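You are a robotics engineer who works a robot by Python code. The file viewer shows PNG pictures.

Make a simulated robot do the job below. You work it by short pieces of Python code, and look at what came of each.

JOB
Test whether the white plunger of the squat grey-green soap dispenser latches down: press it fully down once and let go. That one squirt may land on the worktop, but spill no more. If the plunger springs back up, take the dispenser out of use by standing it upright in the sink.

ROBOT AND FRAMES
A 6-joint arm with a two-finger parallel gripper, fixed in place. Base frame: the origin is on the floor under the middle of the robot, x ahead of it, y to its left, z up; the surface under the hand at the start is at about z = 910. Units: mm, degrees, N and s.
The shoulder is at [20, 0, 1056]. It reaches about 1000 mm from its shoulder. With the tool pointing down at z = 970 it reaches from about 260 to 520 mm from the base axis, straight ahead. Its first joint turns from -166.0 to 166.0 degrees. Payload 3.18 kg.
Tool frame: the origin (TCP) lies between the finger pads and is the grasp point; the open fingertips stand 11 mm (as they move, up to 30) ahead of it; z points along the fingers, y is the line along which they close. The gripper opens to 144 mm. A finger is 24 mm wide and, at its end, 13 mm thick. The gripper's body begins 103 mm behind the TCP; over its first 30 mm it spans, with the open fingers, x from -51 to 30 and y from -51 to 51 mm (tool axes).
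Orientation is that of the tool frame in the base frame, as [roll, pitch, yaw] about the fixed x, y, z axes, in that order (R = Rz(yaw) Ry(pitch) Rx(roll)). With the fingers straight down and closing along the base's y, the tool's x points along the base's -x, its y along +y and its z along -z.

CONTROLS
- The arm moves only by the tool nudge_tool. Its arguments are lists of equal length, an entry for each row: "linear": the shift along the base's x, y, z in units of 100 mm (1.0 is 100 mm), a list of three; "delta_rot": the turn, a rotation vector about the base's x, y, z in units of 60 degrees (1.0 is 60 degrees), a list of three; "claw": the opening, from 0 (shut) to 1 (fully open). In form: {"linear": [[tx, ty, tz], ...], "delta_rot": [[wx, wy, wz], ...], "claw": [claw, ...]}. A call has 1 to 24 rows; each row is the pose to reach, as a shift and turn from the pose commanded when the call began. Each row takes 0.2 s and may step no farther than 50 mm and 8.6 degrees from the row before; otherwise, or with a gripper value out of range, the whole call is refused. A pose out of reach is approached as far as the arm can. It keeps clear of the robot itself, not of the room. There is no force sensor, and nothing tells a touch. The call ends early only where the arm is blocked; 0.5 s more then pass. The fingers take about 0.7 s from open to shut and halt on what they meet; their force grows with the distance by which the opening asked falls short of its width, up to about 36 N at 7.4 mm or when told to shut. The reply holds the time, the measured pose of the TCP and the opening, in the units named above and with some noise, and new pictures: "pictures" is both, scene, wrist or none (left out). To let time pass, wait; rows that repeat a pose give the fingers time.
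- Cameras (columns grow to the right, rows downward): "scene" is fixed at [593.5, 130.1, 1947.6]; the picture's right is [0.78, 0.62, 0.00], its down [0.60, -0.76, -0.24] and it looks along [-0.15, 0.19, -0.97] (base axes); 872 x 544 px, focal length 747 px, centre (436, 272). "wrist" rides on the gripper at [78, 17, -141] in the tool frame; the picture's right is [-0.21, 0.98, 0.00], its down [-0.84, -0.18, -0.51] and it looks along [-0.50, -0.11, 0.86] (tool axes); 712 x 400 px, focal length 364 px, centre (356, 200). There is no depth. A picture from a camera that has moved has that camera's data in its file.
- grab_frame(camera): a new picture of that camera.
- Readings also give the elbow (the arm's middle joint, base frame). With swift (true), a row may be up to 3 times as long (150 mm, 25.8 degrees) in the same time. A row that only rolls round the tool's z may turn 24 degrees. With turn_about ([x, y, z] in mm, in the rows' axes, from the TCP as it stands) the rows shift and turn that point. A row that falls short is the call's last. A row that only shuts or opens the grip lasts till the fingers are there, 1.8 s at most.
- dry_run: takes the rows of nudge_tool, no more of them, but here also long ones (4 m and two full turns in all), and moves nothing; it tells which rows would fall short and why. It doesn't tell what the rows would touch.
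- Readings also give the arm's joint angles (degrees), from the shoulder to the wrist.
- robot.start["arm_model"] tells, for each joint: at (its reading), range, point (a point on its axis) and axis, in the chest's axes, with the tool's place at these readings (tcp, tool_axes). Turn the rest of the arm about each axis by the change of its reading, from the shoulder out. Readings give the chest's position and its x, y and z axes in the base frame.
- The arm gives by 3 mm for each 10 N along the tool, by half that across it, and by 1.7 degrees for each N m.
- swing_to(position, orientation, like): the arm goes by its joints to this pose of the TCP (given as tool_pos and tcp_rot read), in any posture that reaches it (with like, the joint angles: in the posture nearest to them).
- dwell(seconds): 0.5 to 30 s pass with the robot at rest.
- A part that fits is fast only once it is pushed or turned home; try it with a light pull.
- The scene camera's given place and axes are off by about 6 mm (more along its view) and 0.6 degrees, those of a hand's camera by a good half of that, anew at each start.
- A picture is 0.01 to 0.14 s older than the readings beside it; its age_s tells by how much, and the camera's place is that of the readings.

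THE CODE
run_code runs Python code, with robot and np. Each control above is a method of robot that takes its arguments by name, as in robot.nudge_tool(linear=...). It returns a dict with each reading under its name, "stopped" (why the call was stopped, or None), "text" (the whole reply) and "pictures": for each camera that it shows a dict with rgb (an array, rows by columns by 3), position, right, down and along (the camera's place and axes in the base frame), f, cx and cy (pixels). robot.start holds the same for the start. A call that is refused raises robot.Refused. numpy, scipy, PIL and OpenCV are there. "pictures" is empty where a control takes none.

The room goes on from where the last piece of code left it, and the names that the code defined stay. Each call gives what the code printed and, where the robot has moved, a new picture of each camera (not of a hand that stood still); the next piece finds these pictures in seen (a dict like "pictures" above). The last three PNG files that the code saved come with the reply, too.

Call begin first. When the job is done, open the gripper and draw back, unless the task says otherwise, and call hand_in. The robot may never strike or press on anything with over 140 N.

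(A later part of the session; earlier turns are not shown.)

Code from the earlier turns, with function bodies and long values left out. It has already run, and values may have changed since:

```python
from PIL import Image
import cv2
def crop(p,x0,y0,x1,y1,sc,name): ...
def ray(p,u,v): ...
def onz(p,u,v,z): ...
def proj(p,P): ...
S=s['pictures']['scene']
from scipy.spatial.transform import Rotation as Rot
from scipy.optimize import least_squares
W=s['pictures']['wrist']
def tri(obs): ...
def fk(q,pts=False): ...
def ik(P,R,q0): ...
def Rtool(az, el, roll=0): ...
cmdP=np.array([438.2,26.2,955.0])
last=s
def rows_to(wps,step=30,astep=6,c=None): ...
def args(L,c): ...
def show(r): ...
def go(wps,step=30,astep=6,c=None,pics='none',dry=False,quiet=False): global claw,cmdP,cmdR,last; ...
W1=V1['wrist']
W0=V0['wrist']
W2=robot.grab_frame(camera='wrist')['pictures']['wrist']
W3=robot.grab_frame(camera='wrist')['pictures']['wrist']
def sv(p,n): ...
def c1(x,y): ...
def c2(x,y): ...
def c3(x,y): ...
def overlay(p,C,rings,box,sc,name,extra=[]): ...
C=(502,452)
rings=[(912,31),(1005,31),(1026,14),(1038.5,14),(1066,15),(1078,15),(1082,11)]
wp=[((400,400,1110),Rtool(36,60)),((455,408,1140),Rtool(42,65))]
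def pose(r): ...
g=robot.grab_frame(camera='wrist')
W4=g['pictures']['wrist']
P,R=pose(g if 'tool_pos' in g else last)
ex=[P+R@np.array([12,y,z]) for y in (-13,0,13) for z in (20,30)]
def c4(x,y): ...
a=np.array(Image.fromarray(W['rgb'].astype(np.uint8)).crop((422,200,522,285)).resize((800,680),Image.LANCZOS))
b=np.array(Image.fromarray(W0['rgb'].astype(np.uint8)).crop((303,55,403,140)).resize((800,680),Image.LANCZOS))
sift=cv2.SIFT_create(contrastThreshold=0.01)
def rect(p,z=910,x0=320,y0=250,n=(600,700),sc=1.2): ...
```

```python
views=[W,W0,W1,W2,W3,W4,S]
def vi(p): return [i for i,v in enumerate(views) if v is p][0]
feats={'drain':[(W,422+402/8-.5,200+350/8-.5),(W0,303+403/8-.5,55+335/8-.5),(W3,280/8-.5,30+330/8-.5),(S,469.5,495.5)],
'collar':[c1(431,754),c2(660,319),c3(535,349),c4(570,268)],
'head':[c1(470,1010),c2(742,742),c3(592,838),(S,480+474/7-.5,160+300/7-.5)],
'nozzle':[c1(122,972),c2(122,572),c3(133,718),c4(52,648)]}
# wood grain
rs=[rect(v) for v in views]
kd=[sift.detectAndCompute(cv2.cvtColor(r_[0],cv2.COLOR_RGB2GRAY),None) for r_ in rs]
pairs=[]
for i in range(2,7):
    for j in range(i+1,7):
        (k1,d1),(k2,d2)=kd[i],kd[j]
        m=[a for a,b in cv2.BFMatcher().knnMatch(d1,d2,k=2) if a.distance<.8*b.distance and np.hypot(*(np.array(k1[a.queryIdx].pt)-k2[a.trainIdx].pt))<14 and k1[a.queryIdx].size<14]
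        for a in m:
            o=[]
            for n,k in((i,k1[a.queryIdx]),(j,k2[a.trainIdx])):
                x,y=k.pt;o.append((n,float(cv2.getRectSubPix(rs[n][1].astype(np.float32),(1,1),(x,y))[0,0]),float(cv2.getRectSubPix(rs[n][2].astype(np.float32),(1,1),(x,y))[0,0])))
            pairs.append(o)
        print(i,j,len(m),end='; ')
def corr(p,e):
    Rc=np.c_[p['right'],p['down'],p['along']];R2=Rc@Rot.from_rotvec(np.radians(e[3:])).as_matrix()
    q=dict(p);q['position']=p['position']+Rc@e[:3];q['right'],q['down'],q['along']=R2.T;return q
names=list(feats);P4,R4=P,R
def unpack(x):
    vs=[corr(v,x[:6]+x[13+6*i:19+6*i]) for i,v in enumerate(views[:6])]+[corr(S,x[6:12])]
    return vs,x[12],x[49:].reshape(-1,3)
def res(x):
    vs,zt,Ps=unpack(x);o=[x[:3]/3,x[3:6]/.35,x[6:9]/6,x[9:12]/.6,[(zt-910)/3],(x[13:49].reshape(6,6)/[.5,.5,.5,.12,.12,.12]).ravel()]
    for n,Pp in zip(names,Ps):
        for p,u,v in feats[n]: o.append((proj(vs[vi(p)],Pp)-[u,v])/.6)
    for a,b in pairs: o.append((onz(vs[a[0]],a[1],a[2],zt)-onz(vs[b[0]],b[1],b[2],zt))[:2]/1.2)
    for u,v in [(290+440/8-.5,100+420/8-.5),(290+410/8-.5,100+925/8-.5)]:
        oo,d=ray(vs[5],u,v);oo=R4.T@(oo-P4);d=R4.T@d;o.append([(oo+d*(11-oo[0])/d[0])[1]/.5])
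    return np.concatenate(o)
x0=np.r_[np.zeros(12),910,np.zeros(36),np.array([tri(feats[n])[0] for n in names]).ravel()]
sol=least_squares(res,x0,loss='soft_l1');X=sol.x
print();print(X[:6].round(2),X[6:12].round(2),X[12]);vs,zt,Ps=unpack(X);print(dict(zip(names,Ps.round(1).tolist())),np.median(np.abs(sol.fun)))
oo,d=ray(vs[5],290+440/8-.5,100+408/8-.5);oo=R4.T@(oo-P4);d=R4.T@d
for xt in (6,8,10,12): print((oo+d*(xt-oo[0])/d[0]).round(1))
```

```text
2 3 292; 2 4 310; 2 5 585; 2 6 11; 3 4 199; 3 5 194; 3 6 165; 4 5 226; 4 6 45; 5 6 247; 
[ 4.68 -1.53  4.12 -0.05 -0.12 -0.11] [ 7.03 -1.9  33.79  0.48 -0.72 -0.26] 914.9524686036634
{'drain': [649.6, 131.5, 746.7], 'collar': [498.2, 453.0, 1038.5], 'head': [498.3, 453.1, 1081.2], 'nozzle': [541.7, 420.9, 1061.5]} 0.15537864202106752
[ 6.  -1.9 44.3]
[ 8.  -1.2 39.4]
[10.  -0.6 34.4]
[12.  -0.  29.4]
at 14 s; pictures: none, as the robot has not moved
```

```python
def perr(vs,zt,a,b): return np.linalg.norm((onz(vs[a[0]],a[1],a[2],zt)-onz(vs[b[0]],b[1],b[2],zt))[:2])
allpairs=list(pairs)
good=[]
for a,b in allpairs:
    Pp=onz(vs[a[0]],a[1],a[2],zt)
    if perr(vs,zt,a,b)<1.5 and Pp[0]>335 and (Pp[1]>400 or Pp[0]<405) and Pp[1]<700 and np.hypot(Pp[0]-500,Pp[1]-452)>45: good.append((a,b))
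pairs=good[::3];print(len(pairs))
sol=least_squares(res,X);X=sol.x
print(X[:6].round(2),X[6:12].round(2),X[12]);vs,zt,Ps=unpack(X);print(dict(zip(names,Ps.round(1).tolist())),np.median(np.abs(sol.fun)))
print(sol.fun[49:49+32].round(1));print(X[13:49].reshape(6,6).round(2))
oo,d=ray(vs[5],290+440/8-.5,100+408/8-.5);oo=R4.T@(oo-P4);d=R4.T@d
print((oo+d*(12-oo[0])/d[0]).round(1))
C=Ps[1,:2];rings=[(zt+2,32),(1005,32),(1026,14.5),(Ps[1,2],14.5),(1065,16),(1077,16),(Ps[2,2],12)]
Image.fromarray(np.hstack([overlay(vs[2],C,rings,(300,70,450,300),3,None),overlay(vs[3],C,rings,(310,65,460,295),3,None),overlay(vs[4],C,rings,(285,100,435,330),3,None),overlay(vs[6],C,rings,(495,175,580,290),6,None)])).save('a.png')
```

```text
610
[ 3.6  -0.84 -0.84 -0.13 -0.19 -0.07] [ 0.21  0.58  9.58  0.5  -0.35 -0.28] 911.8389682340795
{'drain': [653.9, 127.4, 741.8], 'collar': [500.5, 454.5, 1038.8], 'head': [500.3, 454.5, 1082.7], 'nozzle': [545.1, 421.5, 1062.5]} 0.13930504211051206
[-0.4 -0.3  0.   0.2  0.4  0.4 -0.5 -0.1 -0.   0.5  0.4  0.  -0.2 -0.6
 -0.1  0.2  0.4  0.9  0.2  0.5  0.2 -1.  -0.8  1.5 -0.   0.9 -0.2  0.3
 -0.2 -0.4  0.3 -0.8]
[[-0.14 -0.09  0.05  0.04 -0.07 -0.01]
 [ 0.    0.04  0.01 -0.03  0.    0.  ]
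 [ 0.5   1.42 -0.03 -0.08 -0.08  0.01]
 [-0.23 -0.23  0.54  0.03  0.03 -0.07]
 [-0.03 -0.43  0.34 -0.06  0.06 -0.  ]
 [-0.   -0.74 -0.93  0.07  0.03  0.06]]
[12.  -0.1 23.5]
at 14 s; pictures: a.png
```

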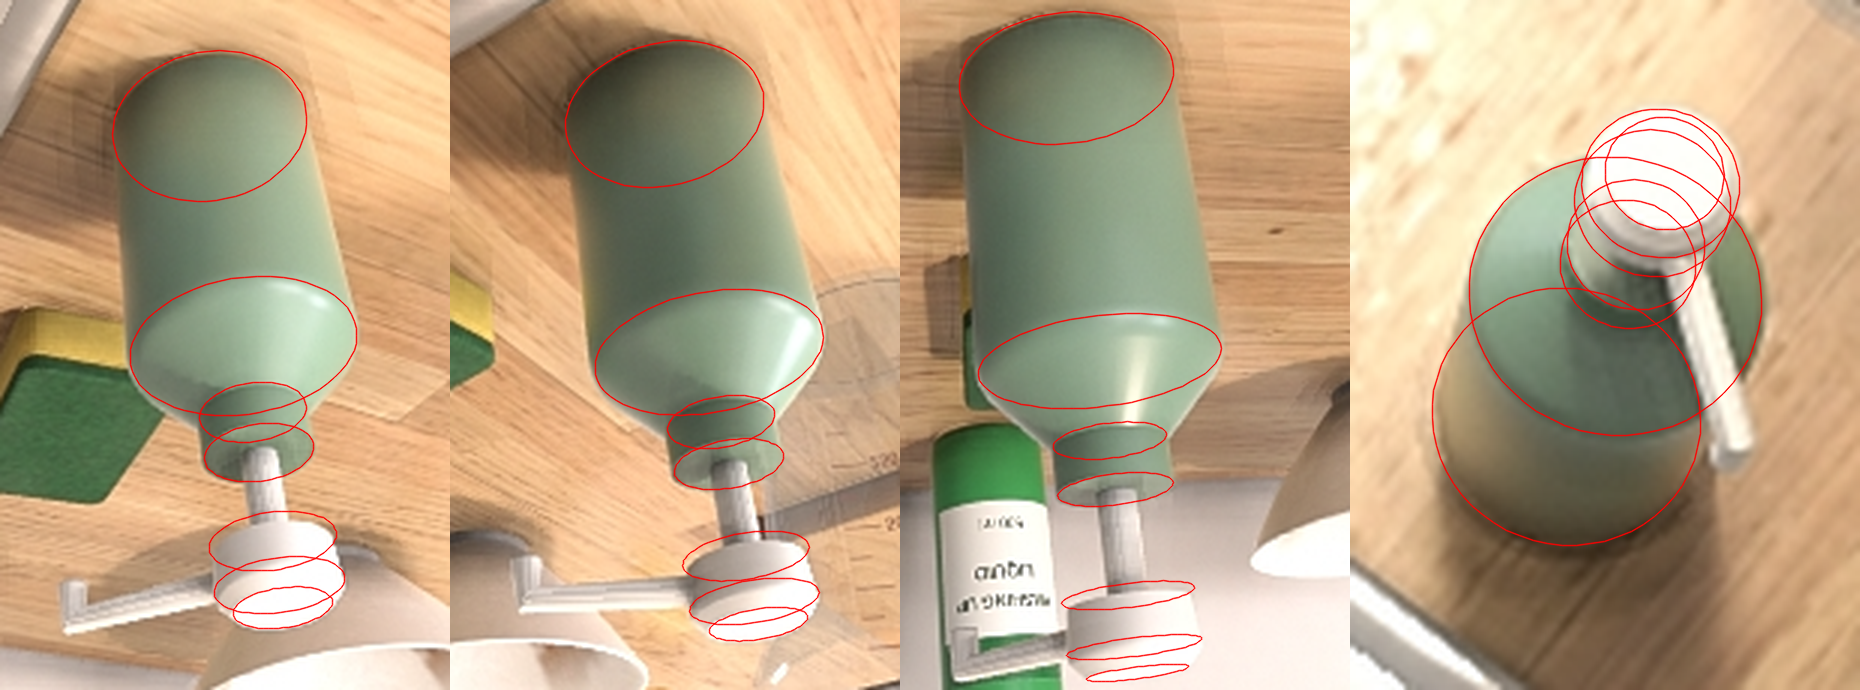

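```python
EW=X[:6].copy();ES=X[6:12].copy();C=np.array([500.2,454.3])
Rp=Rtool(42,64);tipT=np.array([11,0,28.]);off=Rp@tipT;print(off)
PX=C-off[:2]
wp=[((470,425,1135),Rp),((*PX,1126),Rp)]
go(wp,dry=True)
r=go(wp,step=15)
def look(n=0.5):
    global last
    last=robot.dwell(seconds=n)
    w=robot.grab_frame(camera='wrist')['pictures']['wrist'];sc=robot.grab_frame(camera='scene')['pictures']['scene']
    show(last);print('cmd',cmdP.round(1),'dev',(np.array(last['tool_pos'])-cmdP).round(1))
    return corr(w,EW),corr(sc,ES)
w,sc=look();P,R=pose(last)
ex=[P+R@np.array([11,y,28]) for y in (-13,0,13)]
Image.fromarray(np.hstack([overlay(w,C,rings[2:],(280,40,420,220),5,None,ex),overlay(sc,C,rings[-1:],(495,165,595,255),10,None,ex)])).save('a.png')
Wpre=w;Spre=sc
```

```text
[  1.77437539   1.59765478 -29.98831591]
every row is in reach
{'clock': 15.7, 'tool_pos': [496.5, 453.2, 1127.8], 'tcp_rot': [180.0, 25.8, -138.2], 'finger_gap': 0.2, 'joint angles': [-43.9, 25.6, 0.0, 75.5, -1.0, 53.1, 2.4], 'stopped': None}
{'clock': 16.2, 'tool_pos': [496.5, 453.4, 1127.4], 'tcp_rot': [180.0, 25.9, -138.2], 'finger_gap': 0.2, 'joint angles': [-43.9, 25.6, 0.0, 75.6, -1.0, 52.9, 2.5], 'stopped': None}
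cmd [ 498.4  452.7 1126. ] dev [-1.9  0.7  1.4]
at 16 s; pictures: scene, wrist, a.png
```

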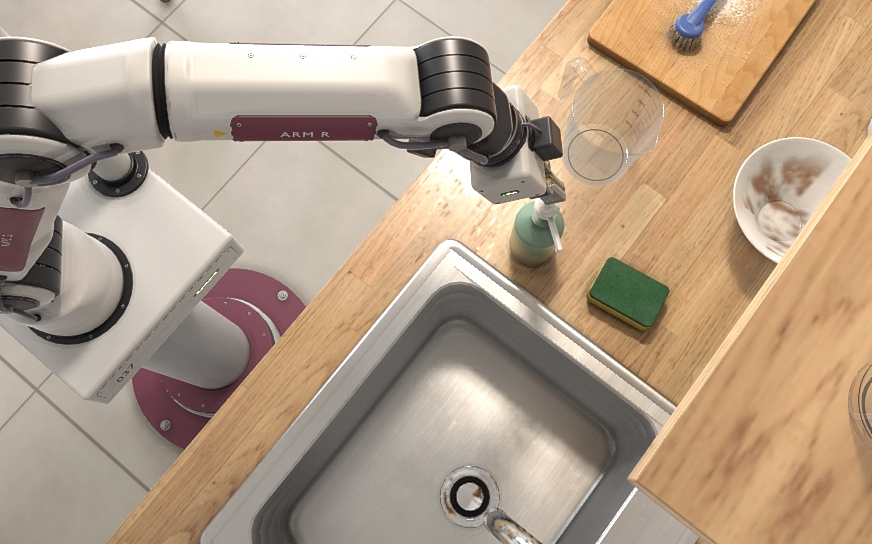

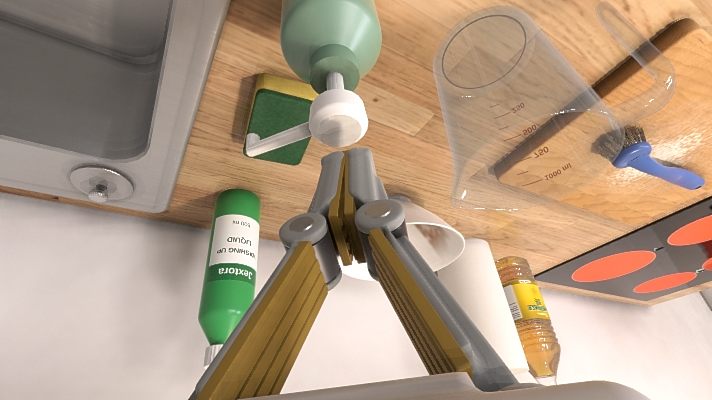

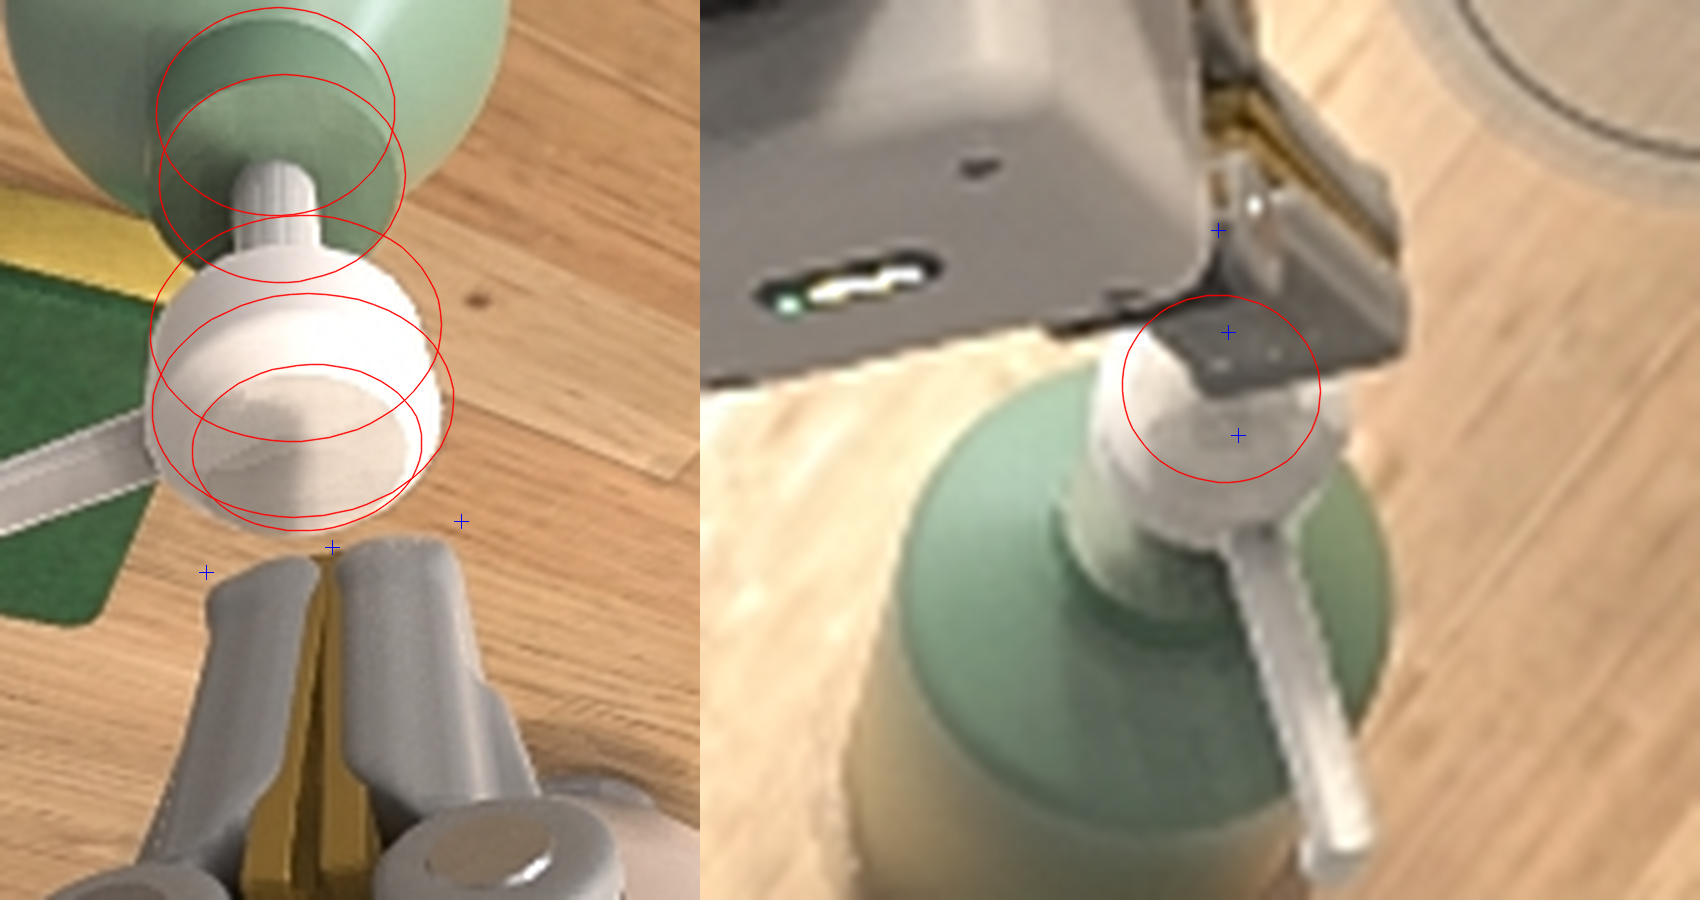

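```python
PX=PX+np.array([1.6,-0.8])
r=go([((*PX,1114),Rp)],step=4,quiet=True)
w,sc=look();P,R=pose(last)
ex=[P+R@np.array([11,y,28]) for y in (-13,0,13)]
Image.fromarray(np.hstack([overlay(w,C,rings[2:],(230,40,420,220),5,None,ex),overlay(sc,C,rings[-1:],(495,165,595,255),10,None,ex)])).save('a.png')
Wt=w;St=sc
```

```text
{'clock': 17.8, 'tool_pos': [499.7, 452.5, 1116.9], 'tcp_rot': [180.0, 25.9, -138.2], 'finger_gap': 0.2, 'joint angles': [-43.6, 25.9, 0.0, 77.0, -0.9, 51.2, 2.1], 'stopped': None}
cmd [ 500.   451.9 1114. ] dev [-0.3  0.6  2.9]
at 18 s; pictures: scene, wrist, a.png
```

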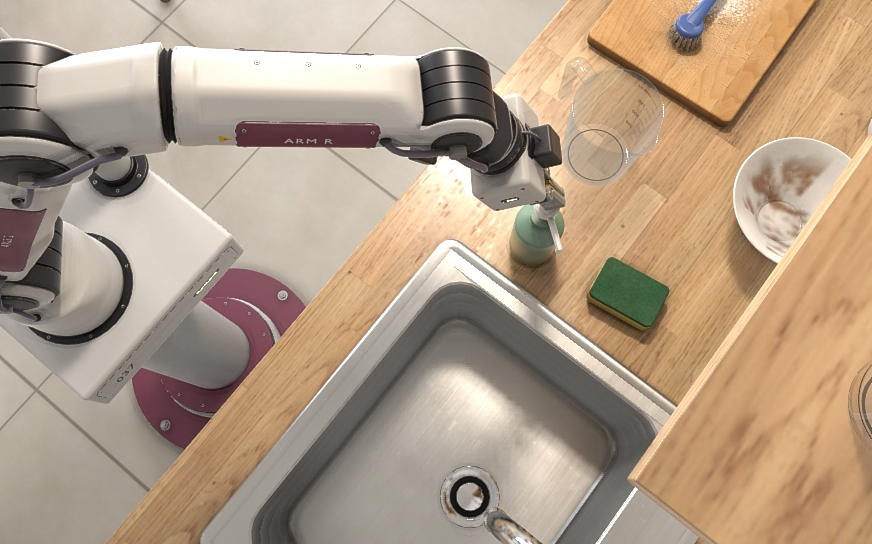

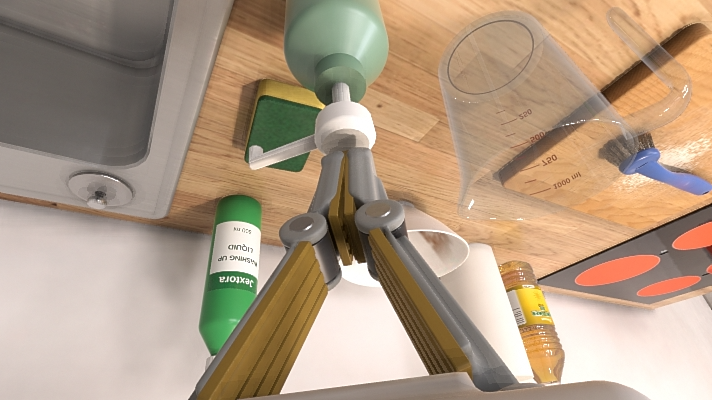

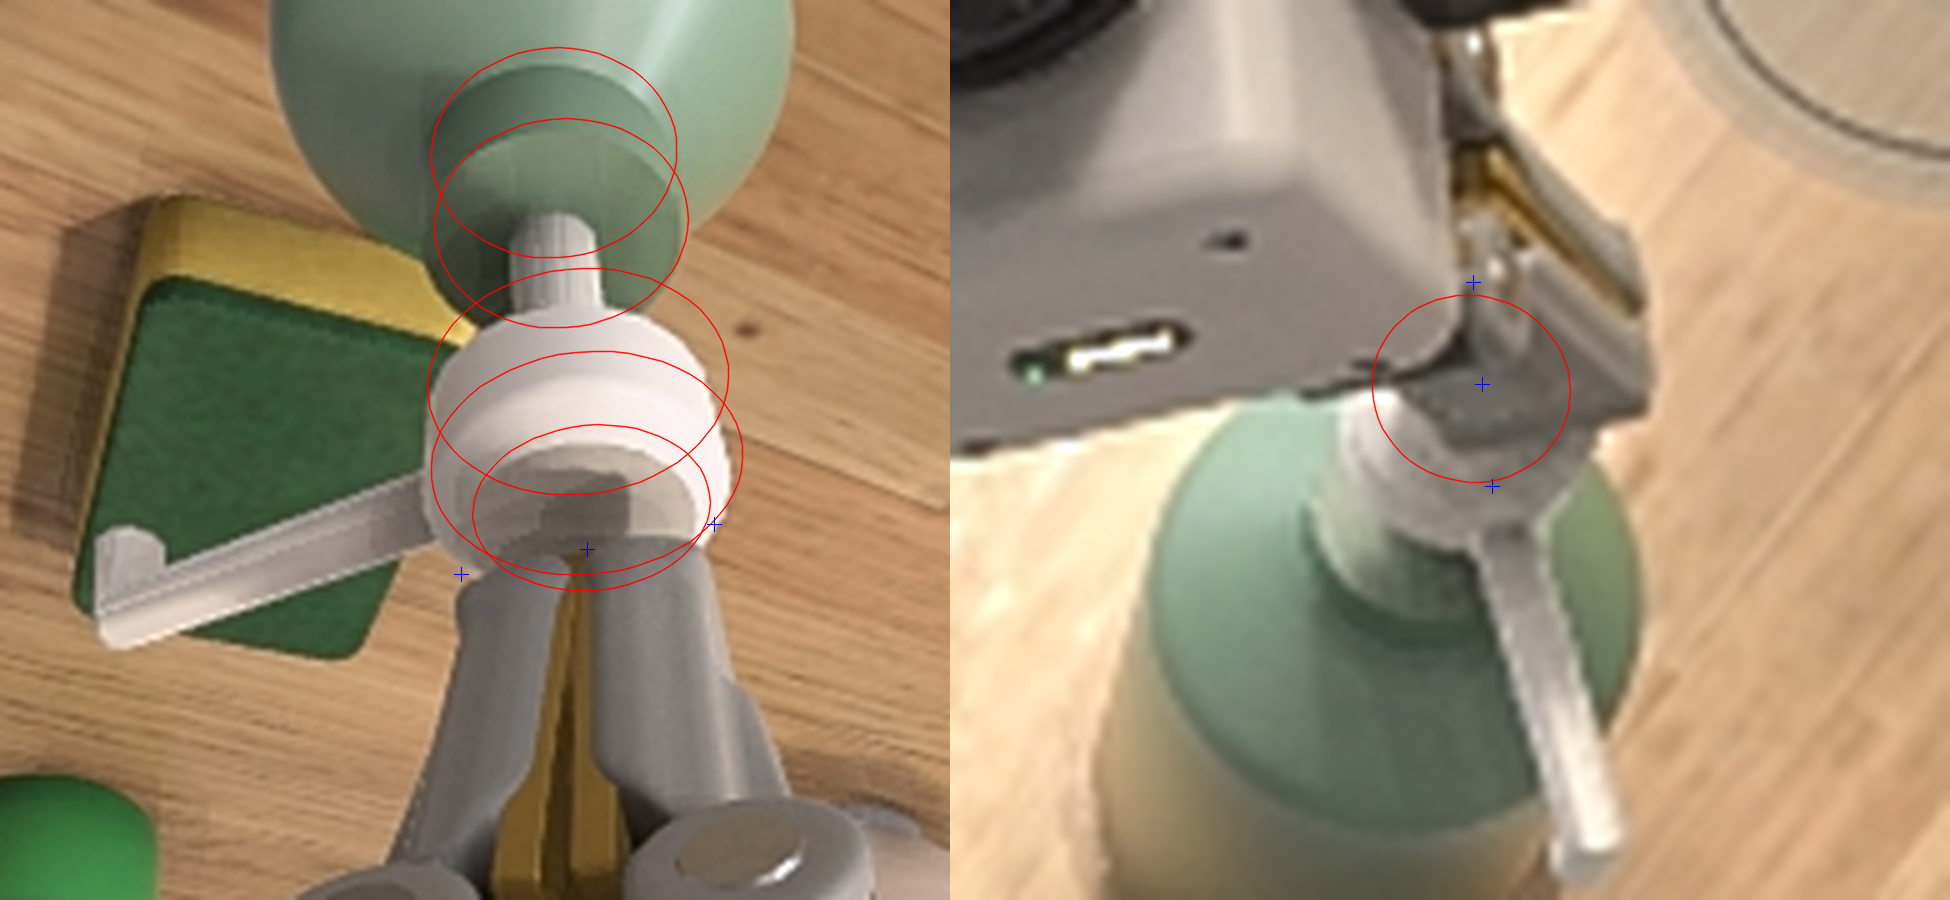

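```python
log=[];ims=[]
def pressto(z):
    r=go([((*PX,z),Rp)],step=3,pics='wrist',quiet=True)
    P=np.array(r['tool_pos']);log.append((z,*P));print(z,P,r['tcp_rot'],r['finger_gap'],'dev',round(P[2]-z,1),r['stopped'])
    w=corr(r['pictures']['wrist'],EW);ims.append(overlay(w,C,[rings[3]],(230,40,420,220),3,None));return P[2]-z,r['stopped']
for z in (1108,1102,1096):
    d,st=pressto(z)
    if d>12 or st: break
Image.fromarray(np.hstack(ims)).save('a.png')
```

```text
1108 [ 499.6  453.3 1110.5] [180.0, 25.9, -138.2] 0.2 dev 2.5 None
1102 [ 498.9  453.4 1105.9] [-180.0, 25.9, -138.1] 0.2 dev 3.9 None
1096 [ 499.1  452.  1100.3] [179.9, 25.9, -138.1] 0.2 dev 4.3 None
at 20 s; pictures: scene, wrist, a.png
```

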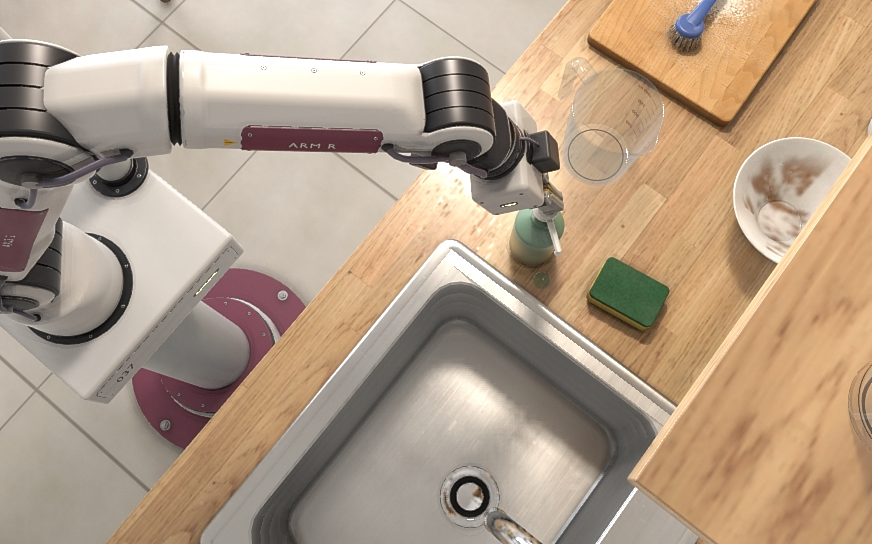

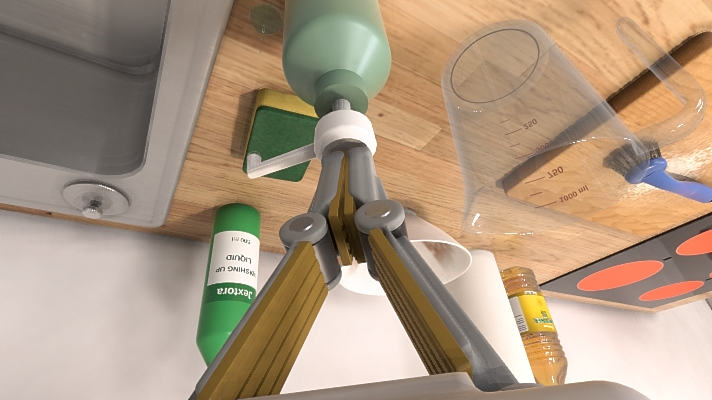

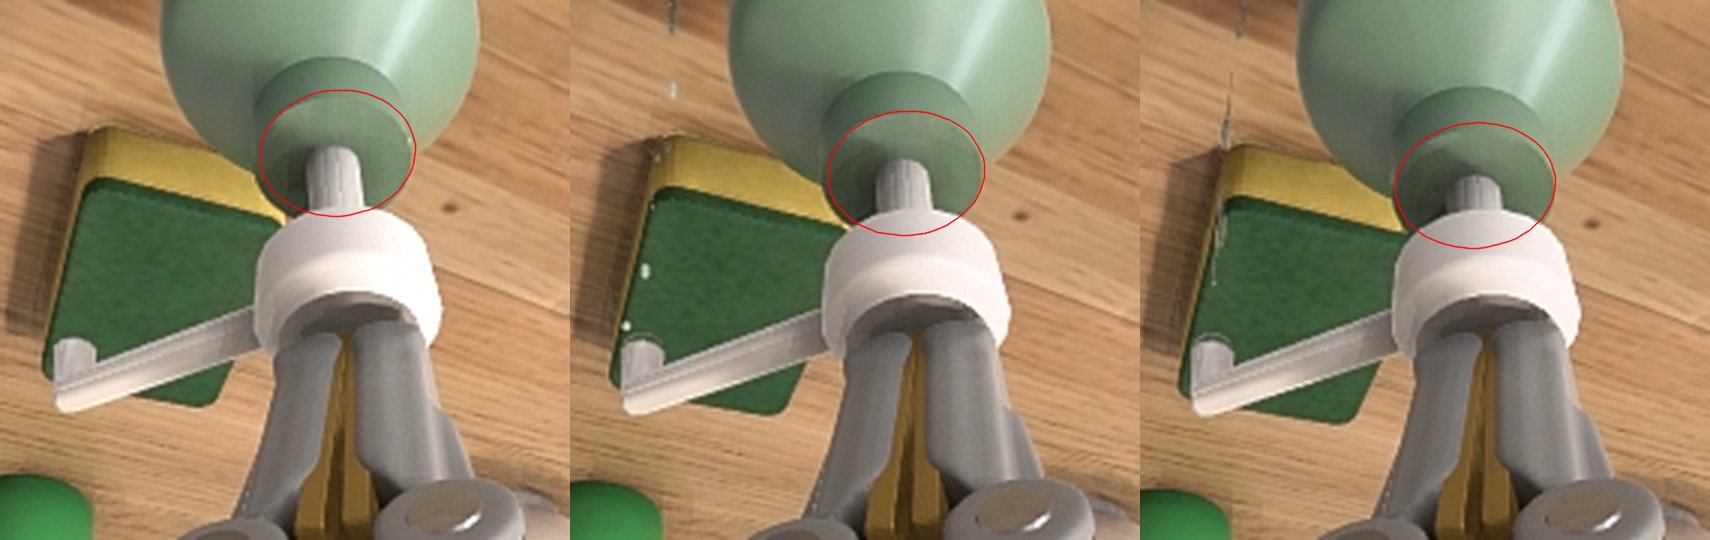

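```python
ims=[]
for z in (1091,1086,1082,1078,1074):
    d,st=pressto(z)
    if d>10 or st: break
Image.fromarray(np.hstack(ims)).save('a.png')
```

```text
1091 [ 500.   453.1 1098.5] [179.9, 26.2, -138.1] 0.2 dev 7.5 None
1086 [ 499.6  452.7 1096.1] [179.9, 26.3, -138.1] 0.2 dev 10.1 None
at 22 s; pictures: scene, wrist, a.png
```

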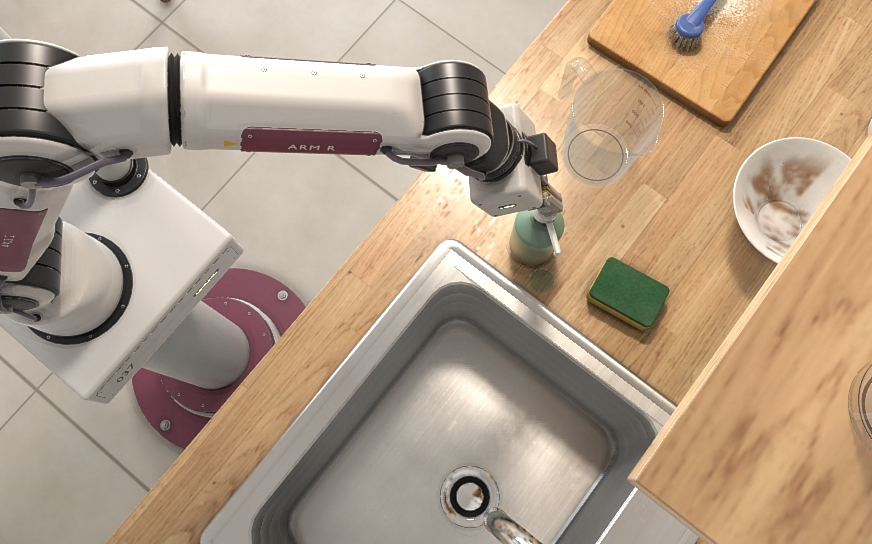

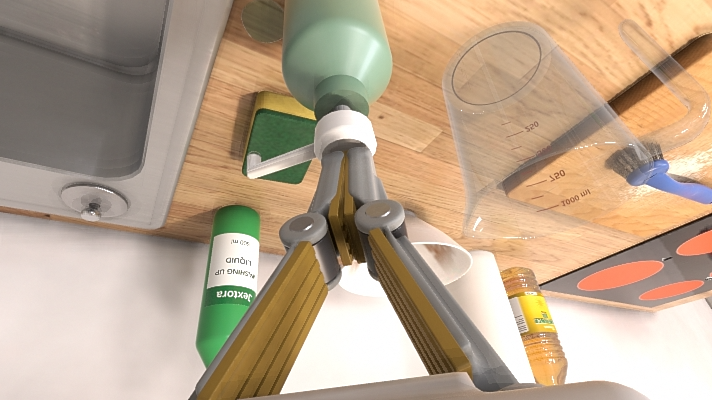

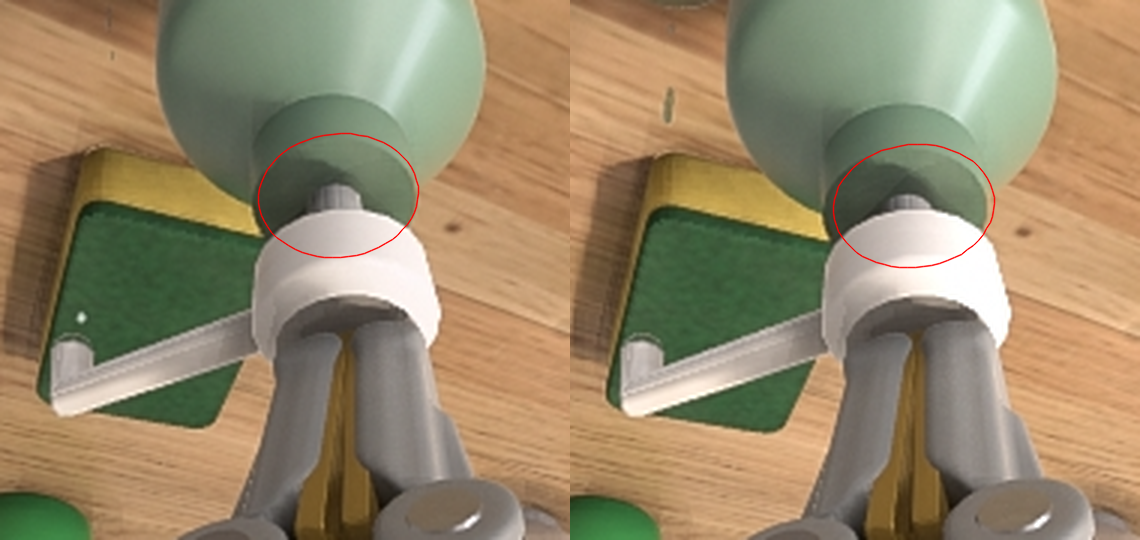

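```python
ims=[]
for z in (1082,1078):
    d,st=pressto(z)
    if d>18 or st: break
w,sc=look(0.5);ims.append(overlay(w,C,[rings[3]],(230,40,420,220),3,None))
Image.fromarray(np.hstack(ims)).save('a.png')
```

```text
1082 [ 499.6  452.7 1096. ] [179.9, 26.5, -138.1] 0.2 dev 14.0 None
1078 [ 499.5  452.9 1095.9] [-179.8, 26.6, -138.1] 0.2 dev 17.9 None
{'clock': 24.0, 'tool_pos': [499.5, 452.9, 1095.9], 'tcp_rot': [-179.8, 26.6, -138.1], 'finger_gap': 0.2, 'joint angles': [-43.7, 26.1, 0.0, 80.5, -1.2, 46.8, 2.5], 'stopped': None}
cmd [ 500.   451.9 1078. ] dev [-0.5  1.  17.9]
at 24 s; pictures: scene, wrist, a.png
```

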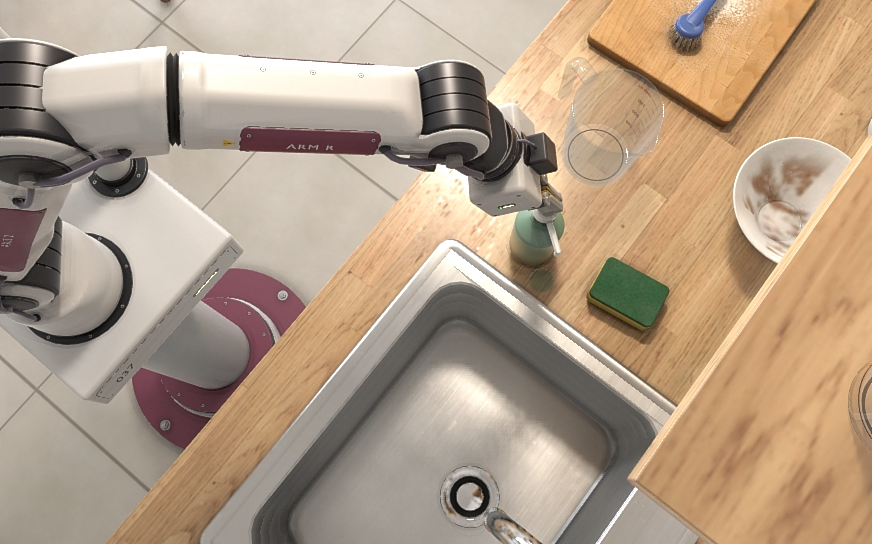

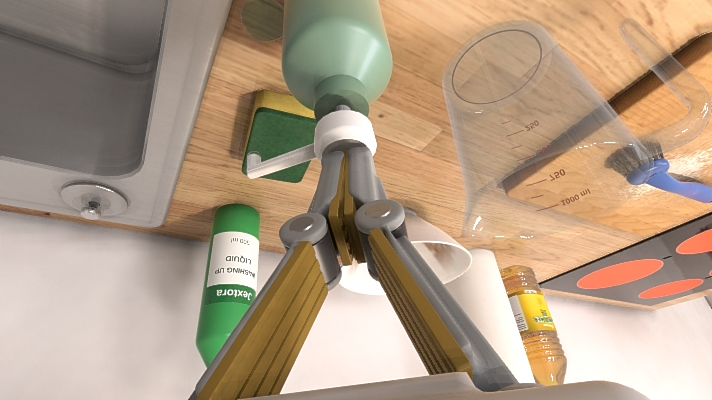

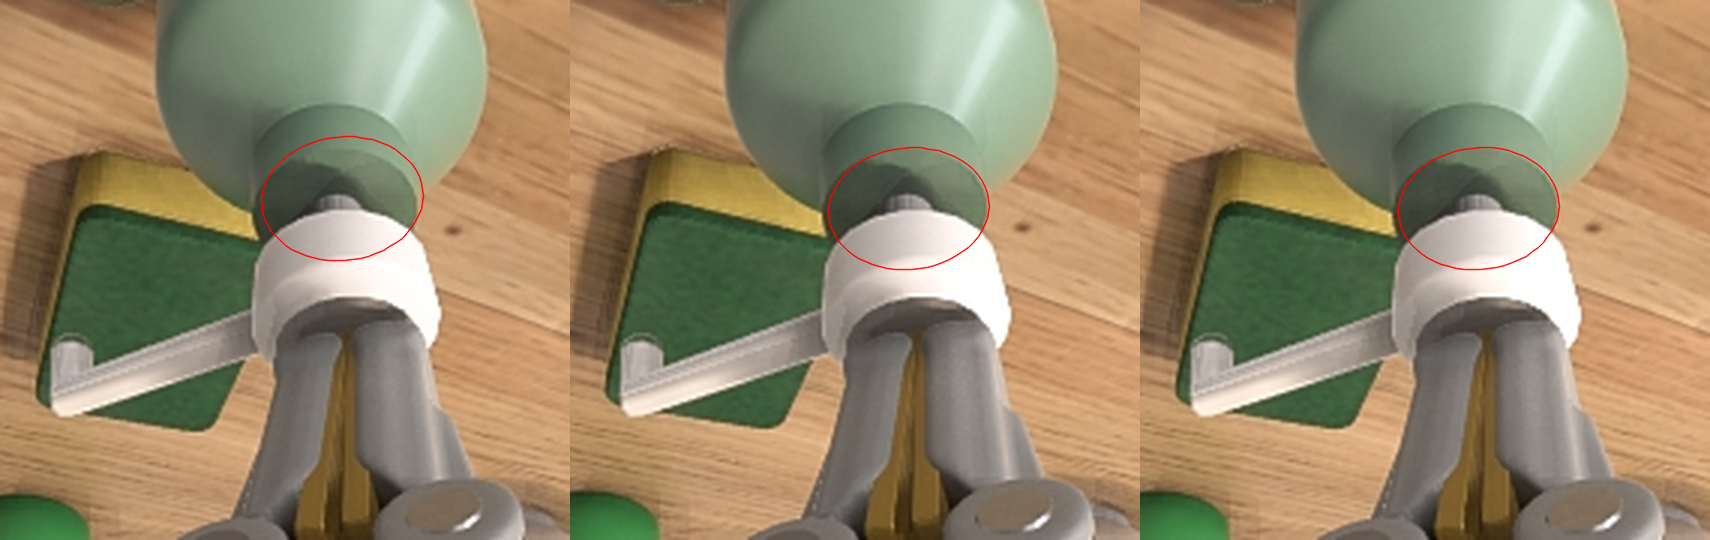

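```python
r=go([((*PX,1112),Rp)],step=6,quiet=True)
r=go([((*PX,1127),Rp)],step=8,quiet=True)
w1,sc1=look(0.5)
w2,sc2=look(4)
Image.fromarray(np.hstack([overlay(x,C,[rings[3],rings[-1]],(230,20,420,200),3,None) for x in (Wpre,w1,w2)])).save('a.png')
```

```text
{'clock': 26.9, 'tool_pos': [499.9, 454.1, 1128.3], 'tcp_rot': [179.9, 25.9, -138.1], 'finger_gap': 0.2, 'joint angles': [-43.6, 25.9, 0.0, 74.8, -0.9, 53.4, 2.1], 'stopped': None}
cmd [ 500.   451.9 1127. ] dev [-0.1  2.2  1.3]
{'clock': 30.9, 'tool_pos': [499.9, 454.1, 1128.3], 'tcp_rot': [179.9, 25.9, -138.1], 'finger_gap': 0.2, 'joint angles': [-43.6, 25.9, 0.0, 74.8, -0.9, 53.4, 2.1], 'stopped': None}
cmd [ 500.   451.9 1127. ] dev [-0.1  2.2  1.3]
at 31 s; pictures: scene, wrist, a.png
```

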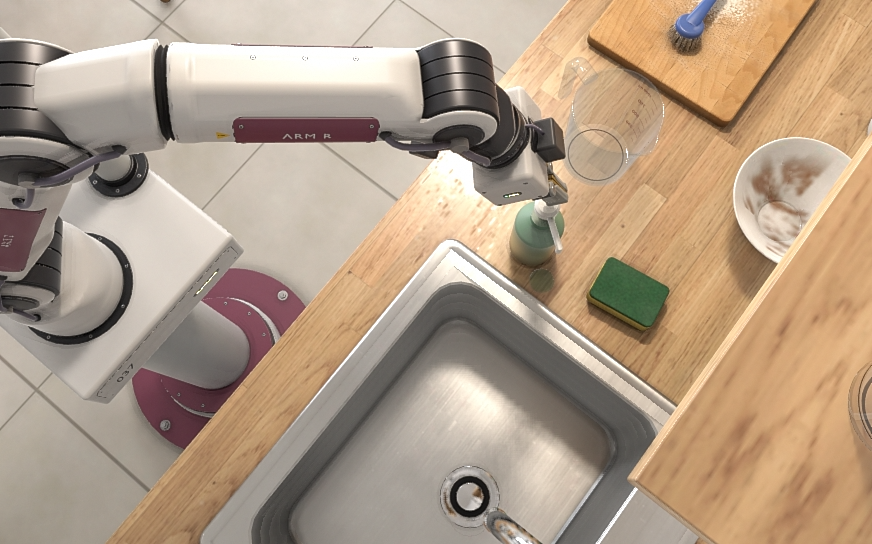

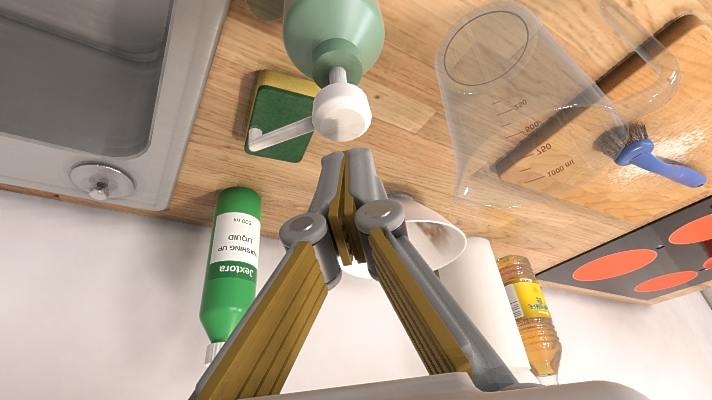

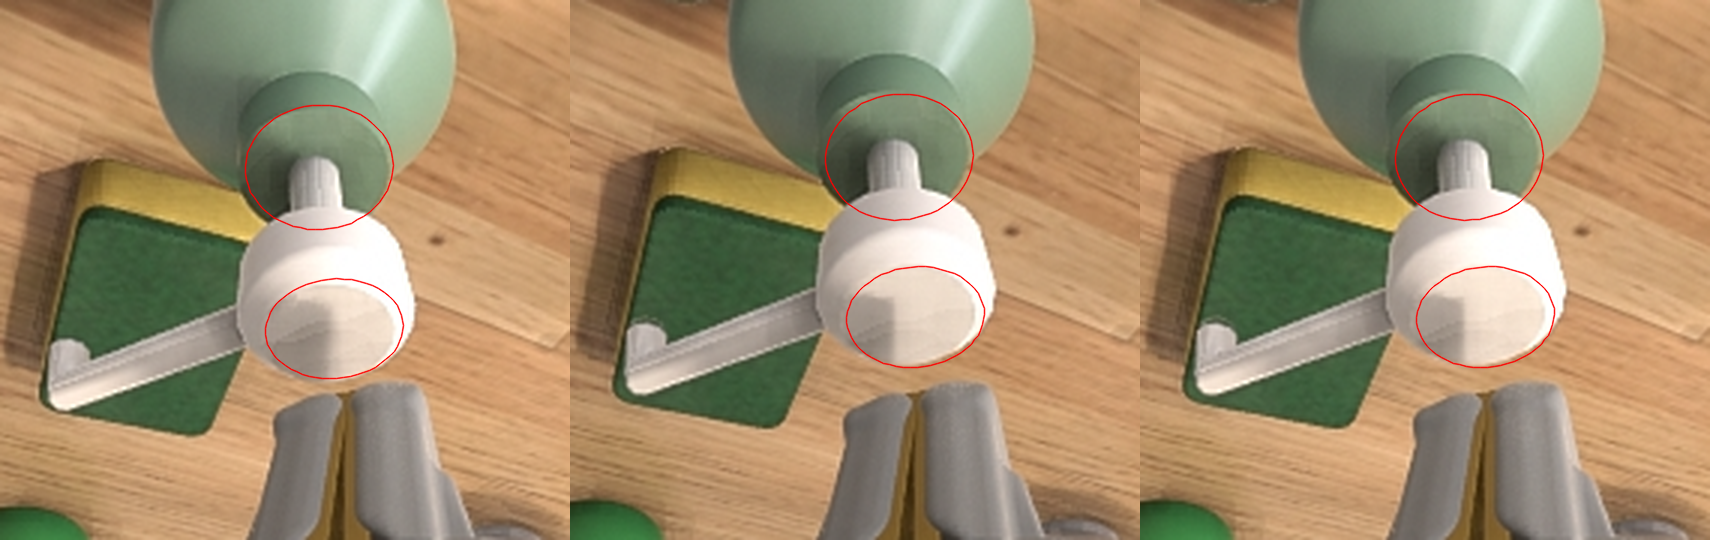

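```python
def rectimg(p,z):
    im,_,_=rect(p,z,x0=380,y0=-150,n=(750,900),sc=1.5);im=im.copy()
    for x in range(400,880,50): cv2.line(im,(int((x-380)*1.5),0),(int((x-380)*1.5),900),(255,0,0),1);cv2.putText(im,str(x),(int((x-380)*1.5)+2,14),0,.45,(0,0,255),1)
    for y in range(-100,450,50): cv2.line(im,(0,int((y+150)*1.5)),(750,int((y+150)*1.5)),(255,0,0),1);cv2.putText(im,str(y),(2,int((y+150)*1.5)-2),0,.45,(0,0,255),1)
    return im
Image.fromarray(np.hstack([rectimg(sc2,912),rectimg(sc2,740)])).save('a.png')
Image.fromarray(np.hstack([rectimg(vs[1],912),rectimg(vs[1],740)])).save('b.png')
for z in (1050,1100,1150,1200,1250): print(z,onz(sc2,494,520,z).round(),onz(sc2,485,515,z).round())
print(tri([(vs[1],361,265),(vs[4],75,262)]))
crop(sc2,430,455,570,544,7,'c.png')
```

```text
1050 [ 676.  125. 1050.] [ 665.  123. 1050.]
1100 [ 672.  125. 1100.] [ 661.  123. 1100.]
1150 [ 667.  126. 1150.] [ 657.  124. 1150.]
1200 [ 662.  126. 1200.] [ 653.  124. 1200.]
1250 [ 658.  127. 1250.] [ 649.  125. 1250.]
(array([854.4, 129.8, 917. ]), [2.0, 2.0])
at 31 s; pictures: a.png, b.png, c.png
```

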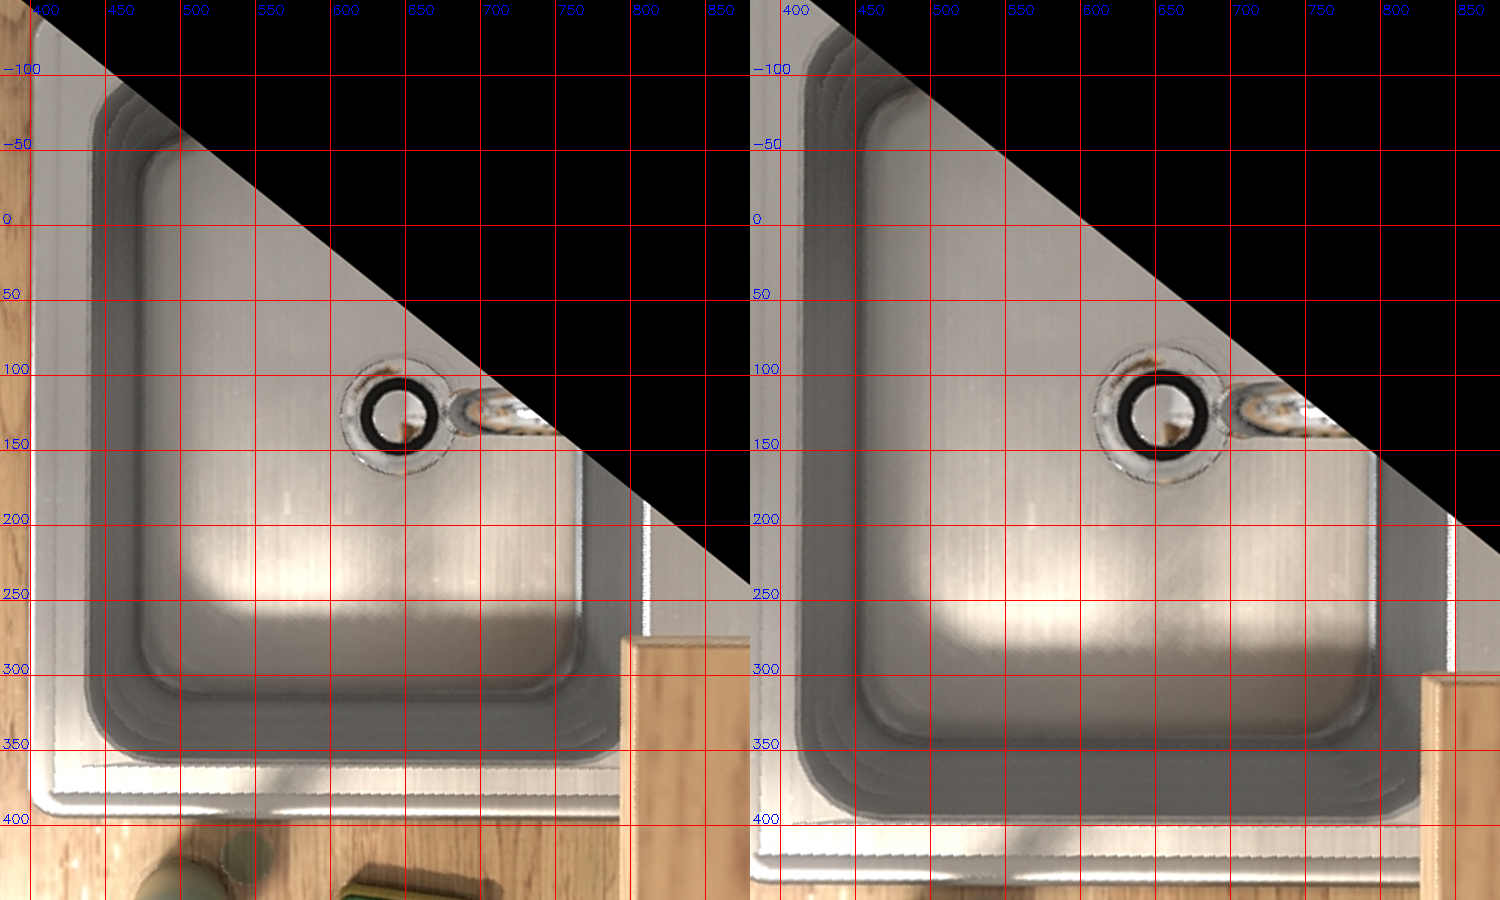

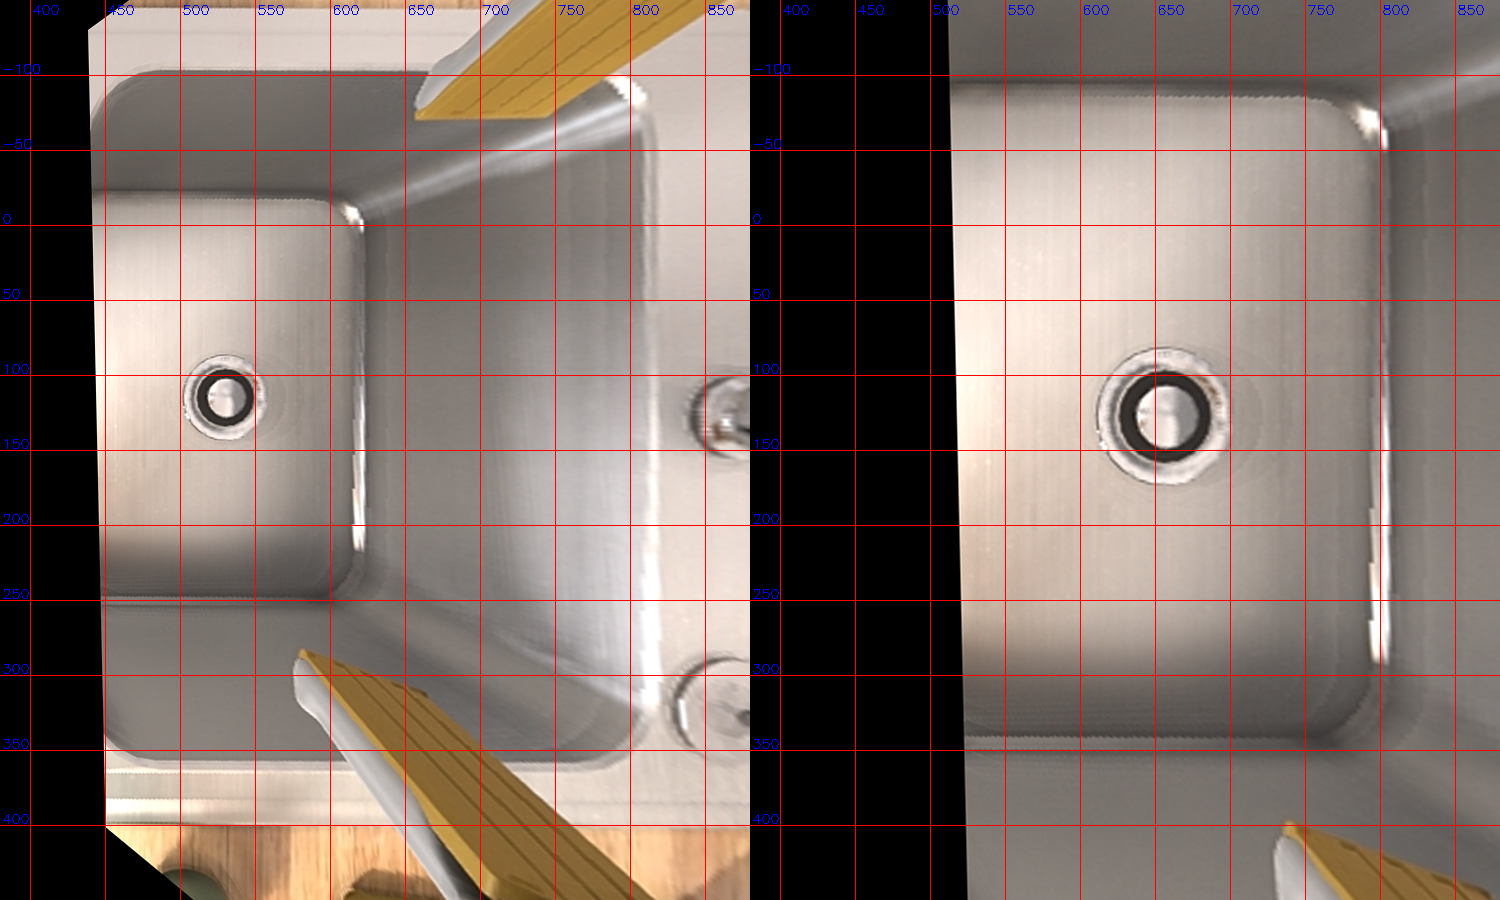

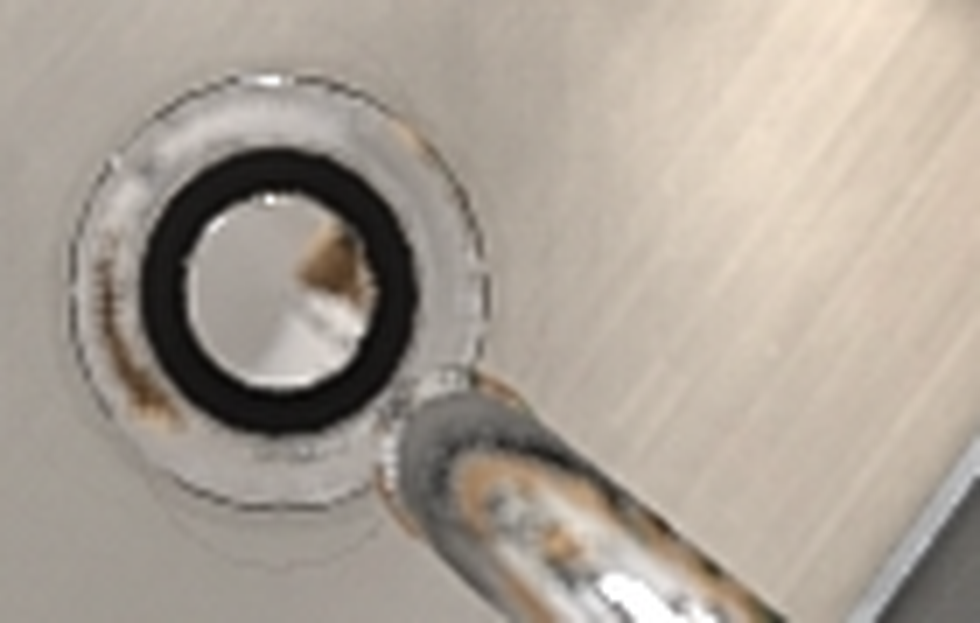

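```python
Rg=Rtool(42,57);G=np.array([500.0,453.8,984.]);Rd=Rtool(55,57);D=np.array([605,260,813.])
q=last['joint angles']
for P_,R_ in [(G,Rg),(G+[0,0,45],Rg),((540,350,1030),Rtool(48,57)),(D+[0,0,215],Rd),(D+[0,0,100],Rd),(D,Rd),(D-Rd[:,2]*120,Rd)]:
    q,e=ik(np.array(P_),R_,q);print(np.round(P_),q,e,fk(q,True)[2][5].round())
r=go([((440,400,1130),Rtool(42,60))],step=20,quiet=True)
r=go([(cmdP,None)]*2,c=0.8,quiet=True)
r=go([(G-Rg[:,2]*130,Rg),(G-Rg[:,2]*70,Rg)],step=15)
w,sc=look();overlay(w,C,rings,(200,20,560,400),3,'a.png');
```

```text
[500. 454. 984.] [-43.9  29.1   0.   98.4  -3.   19.6   4.4] 0.0 [ 392.  357. 1207.]
[ 500.  454. 1029.] [-43.9  26.    0.   95.   -2.3  26.    3.6] 0.0 [ 392.  357. 1252.]
[ 540  350 1030] [-29.9  22.3   0.  101.   22.1  26.7 -35.3] 0.0 [ 443.  243. 1253.]
[ 605.  260. 1028.] [-15.7  26.8   0.   93.9  34.3  37.7 -62.8] 0.0 [ 522.  141. 1251.]
[605. 260. 913.] [-15.7  35.7   0.  100.7  51.6  26.1 -83. ] 0.0 [ 522.  141. 1136.]
[605. 260. 813.] [ -15.7   46.1    0.   102.    76.    20.8 -109.5] 0.0 [ 522.  141. 1036.]
[568. 206. 914.] [-10.7  30.4   0.  111.1  60.2  26.  -96.8] 0.0 [ 484.   88. 1137.]
{'clock': 35.6, 'tool_pos': [469.5, 431.0, 1045.3], 'tcp_rot': [-179.7, 32.9, -138.1], 'finger_gap': 114.9, 'joint angles': [-44.4, 20.3, 0.0, 101.3, -3.6, 25.6, 5.3], 'stopped': None}
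{'clock': 36.1, 'tool_pos': [469.4, 430.8, 1045.1], 'tcp_rot': [-179.6, 32.9, -138.0], 'finger_gap': 114.9, 'joint angles': [-44.4, 20.3, 0.0, 101.4, -3.6, 25.5, 5.3], 'stopped': None}
cmd [ 471.7  428.3 1042.7] dev [-2.3  2.5  2.4]
at 36 s; pictures: scene, wrist, a.png
```

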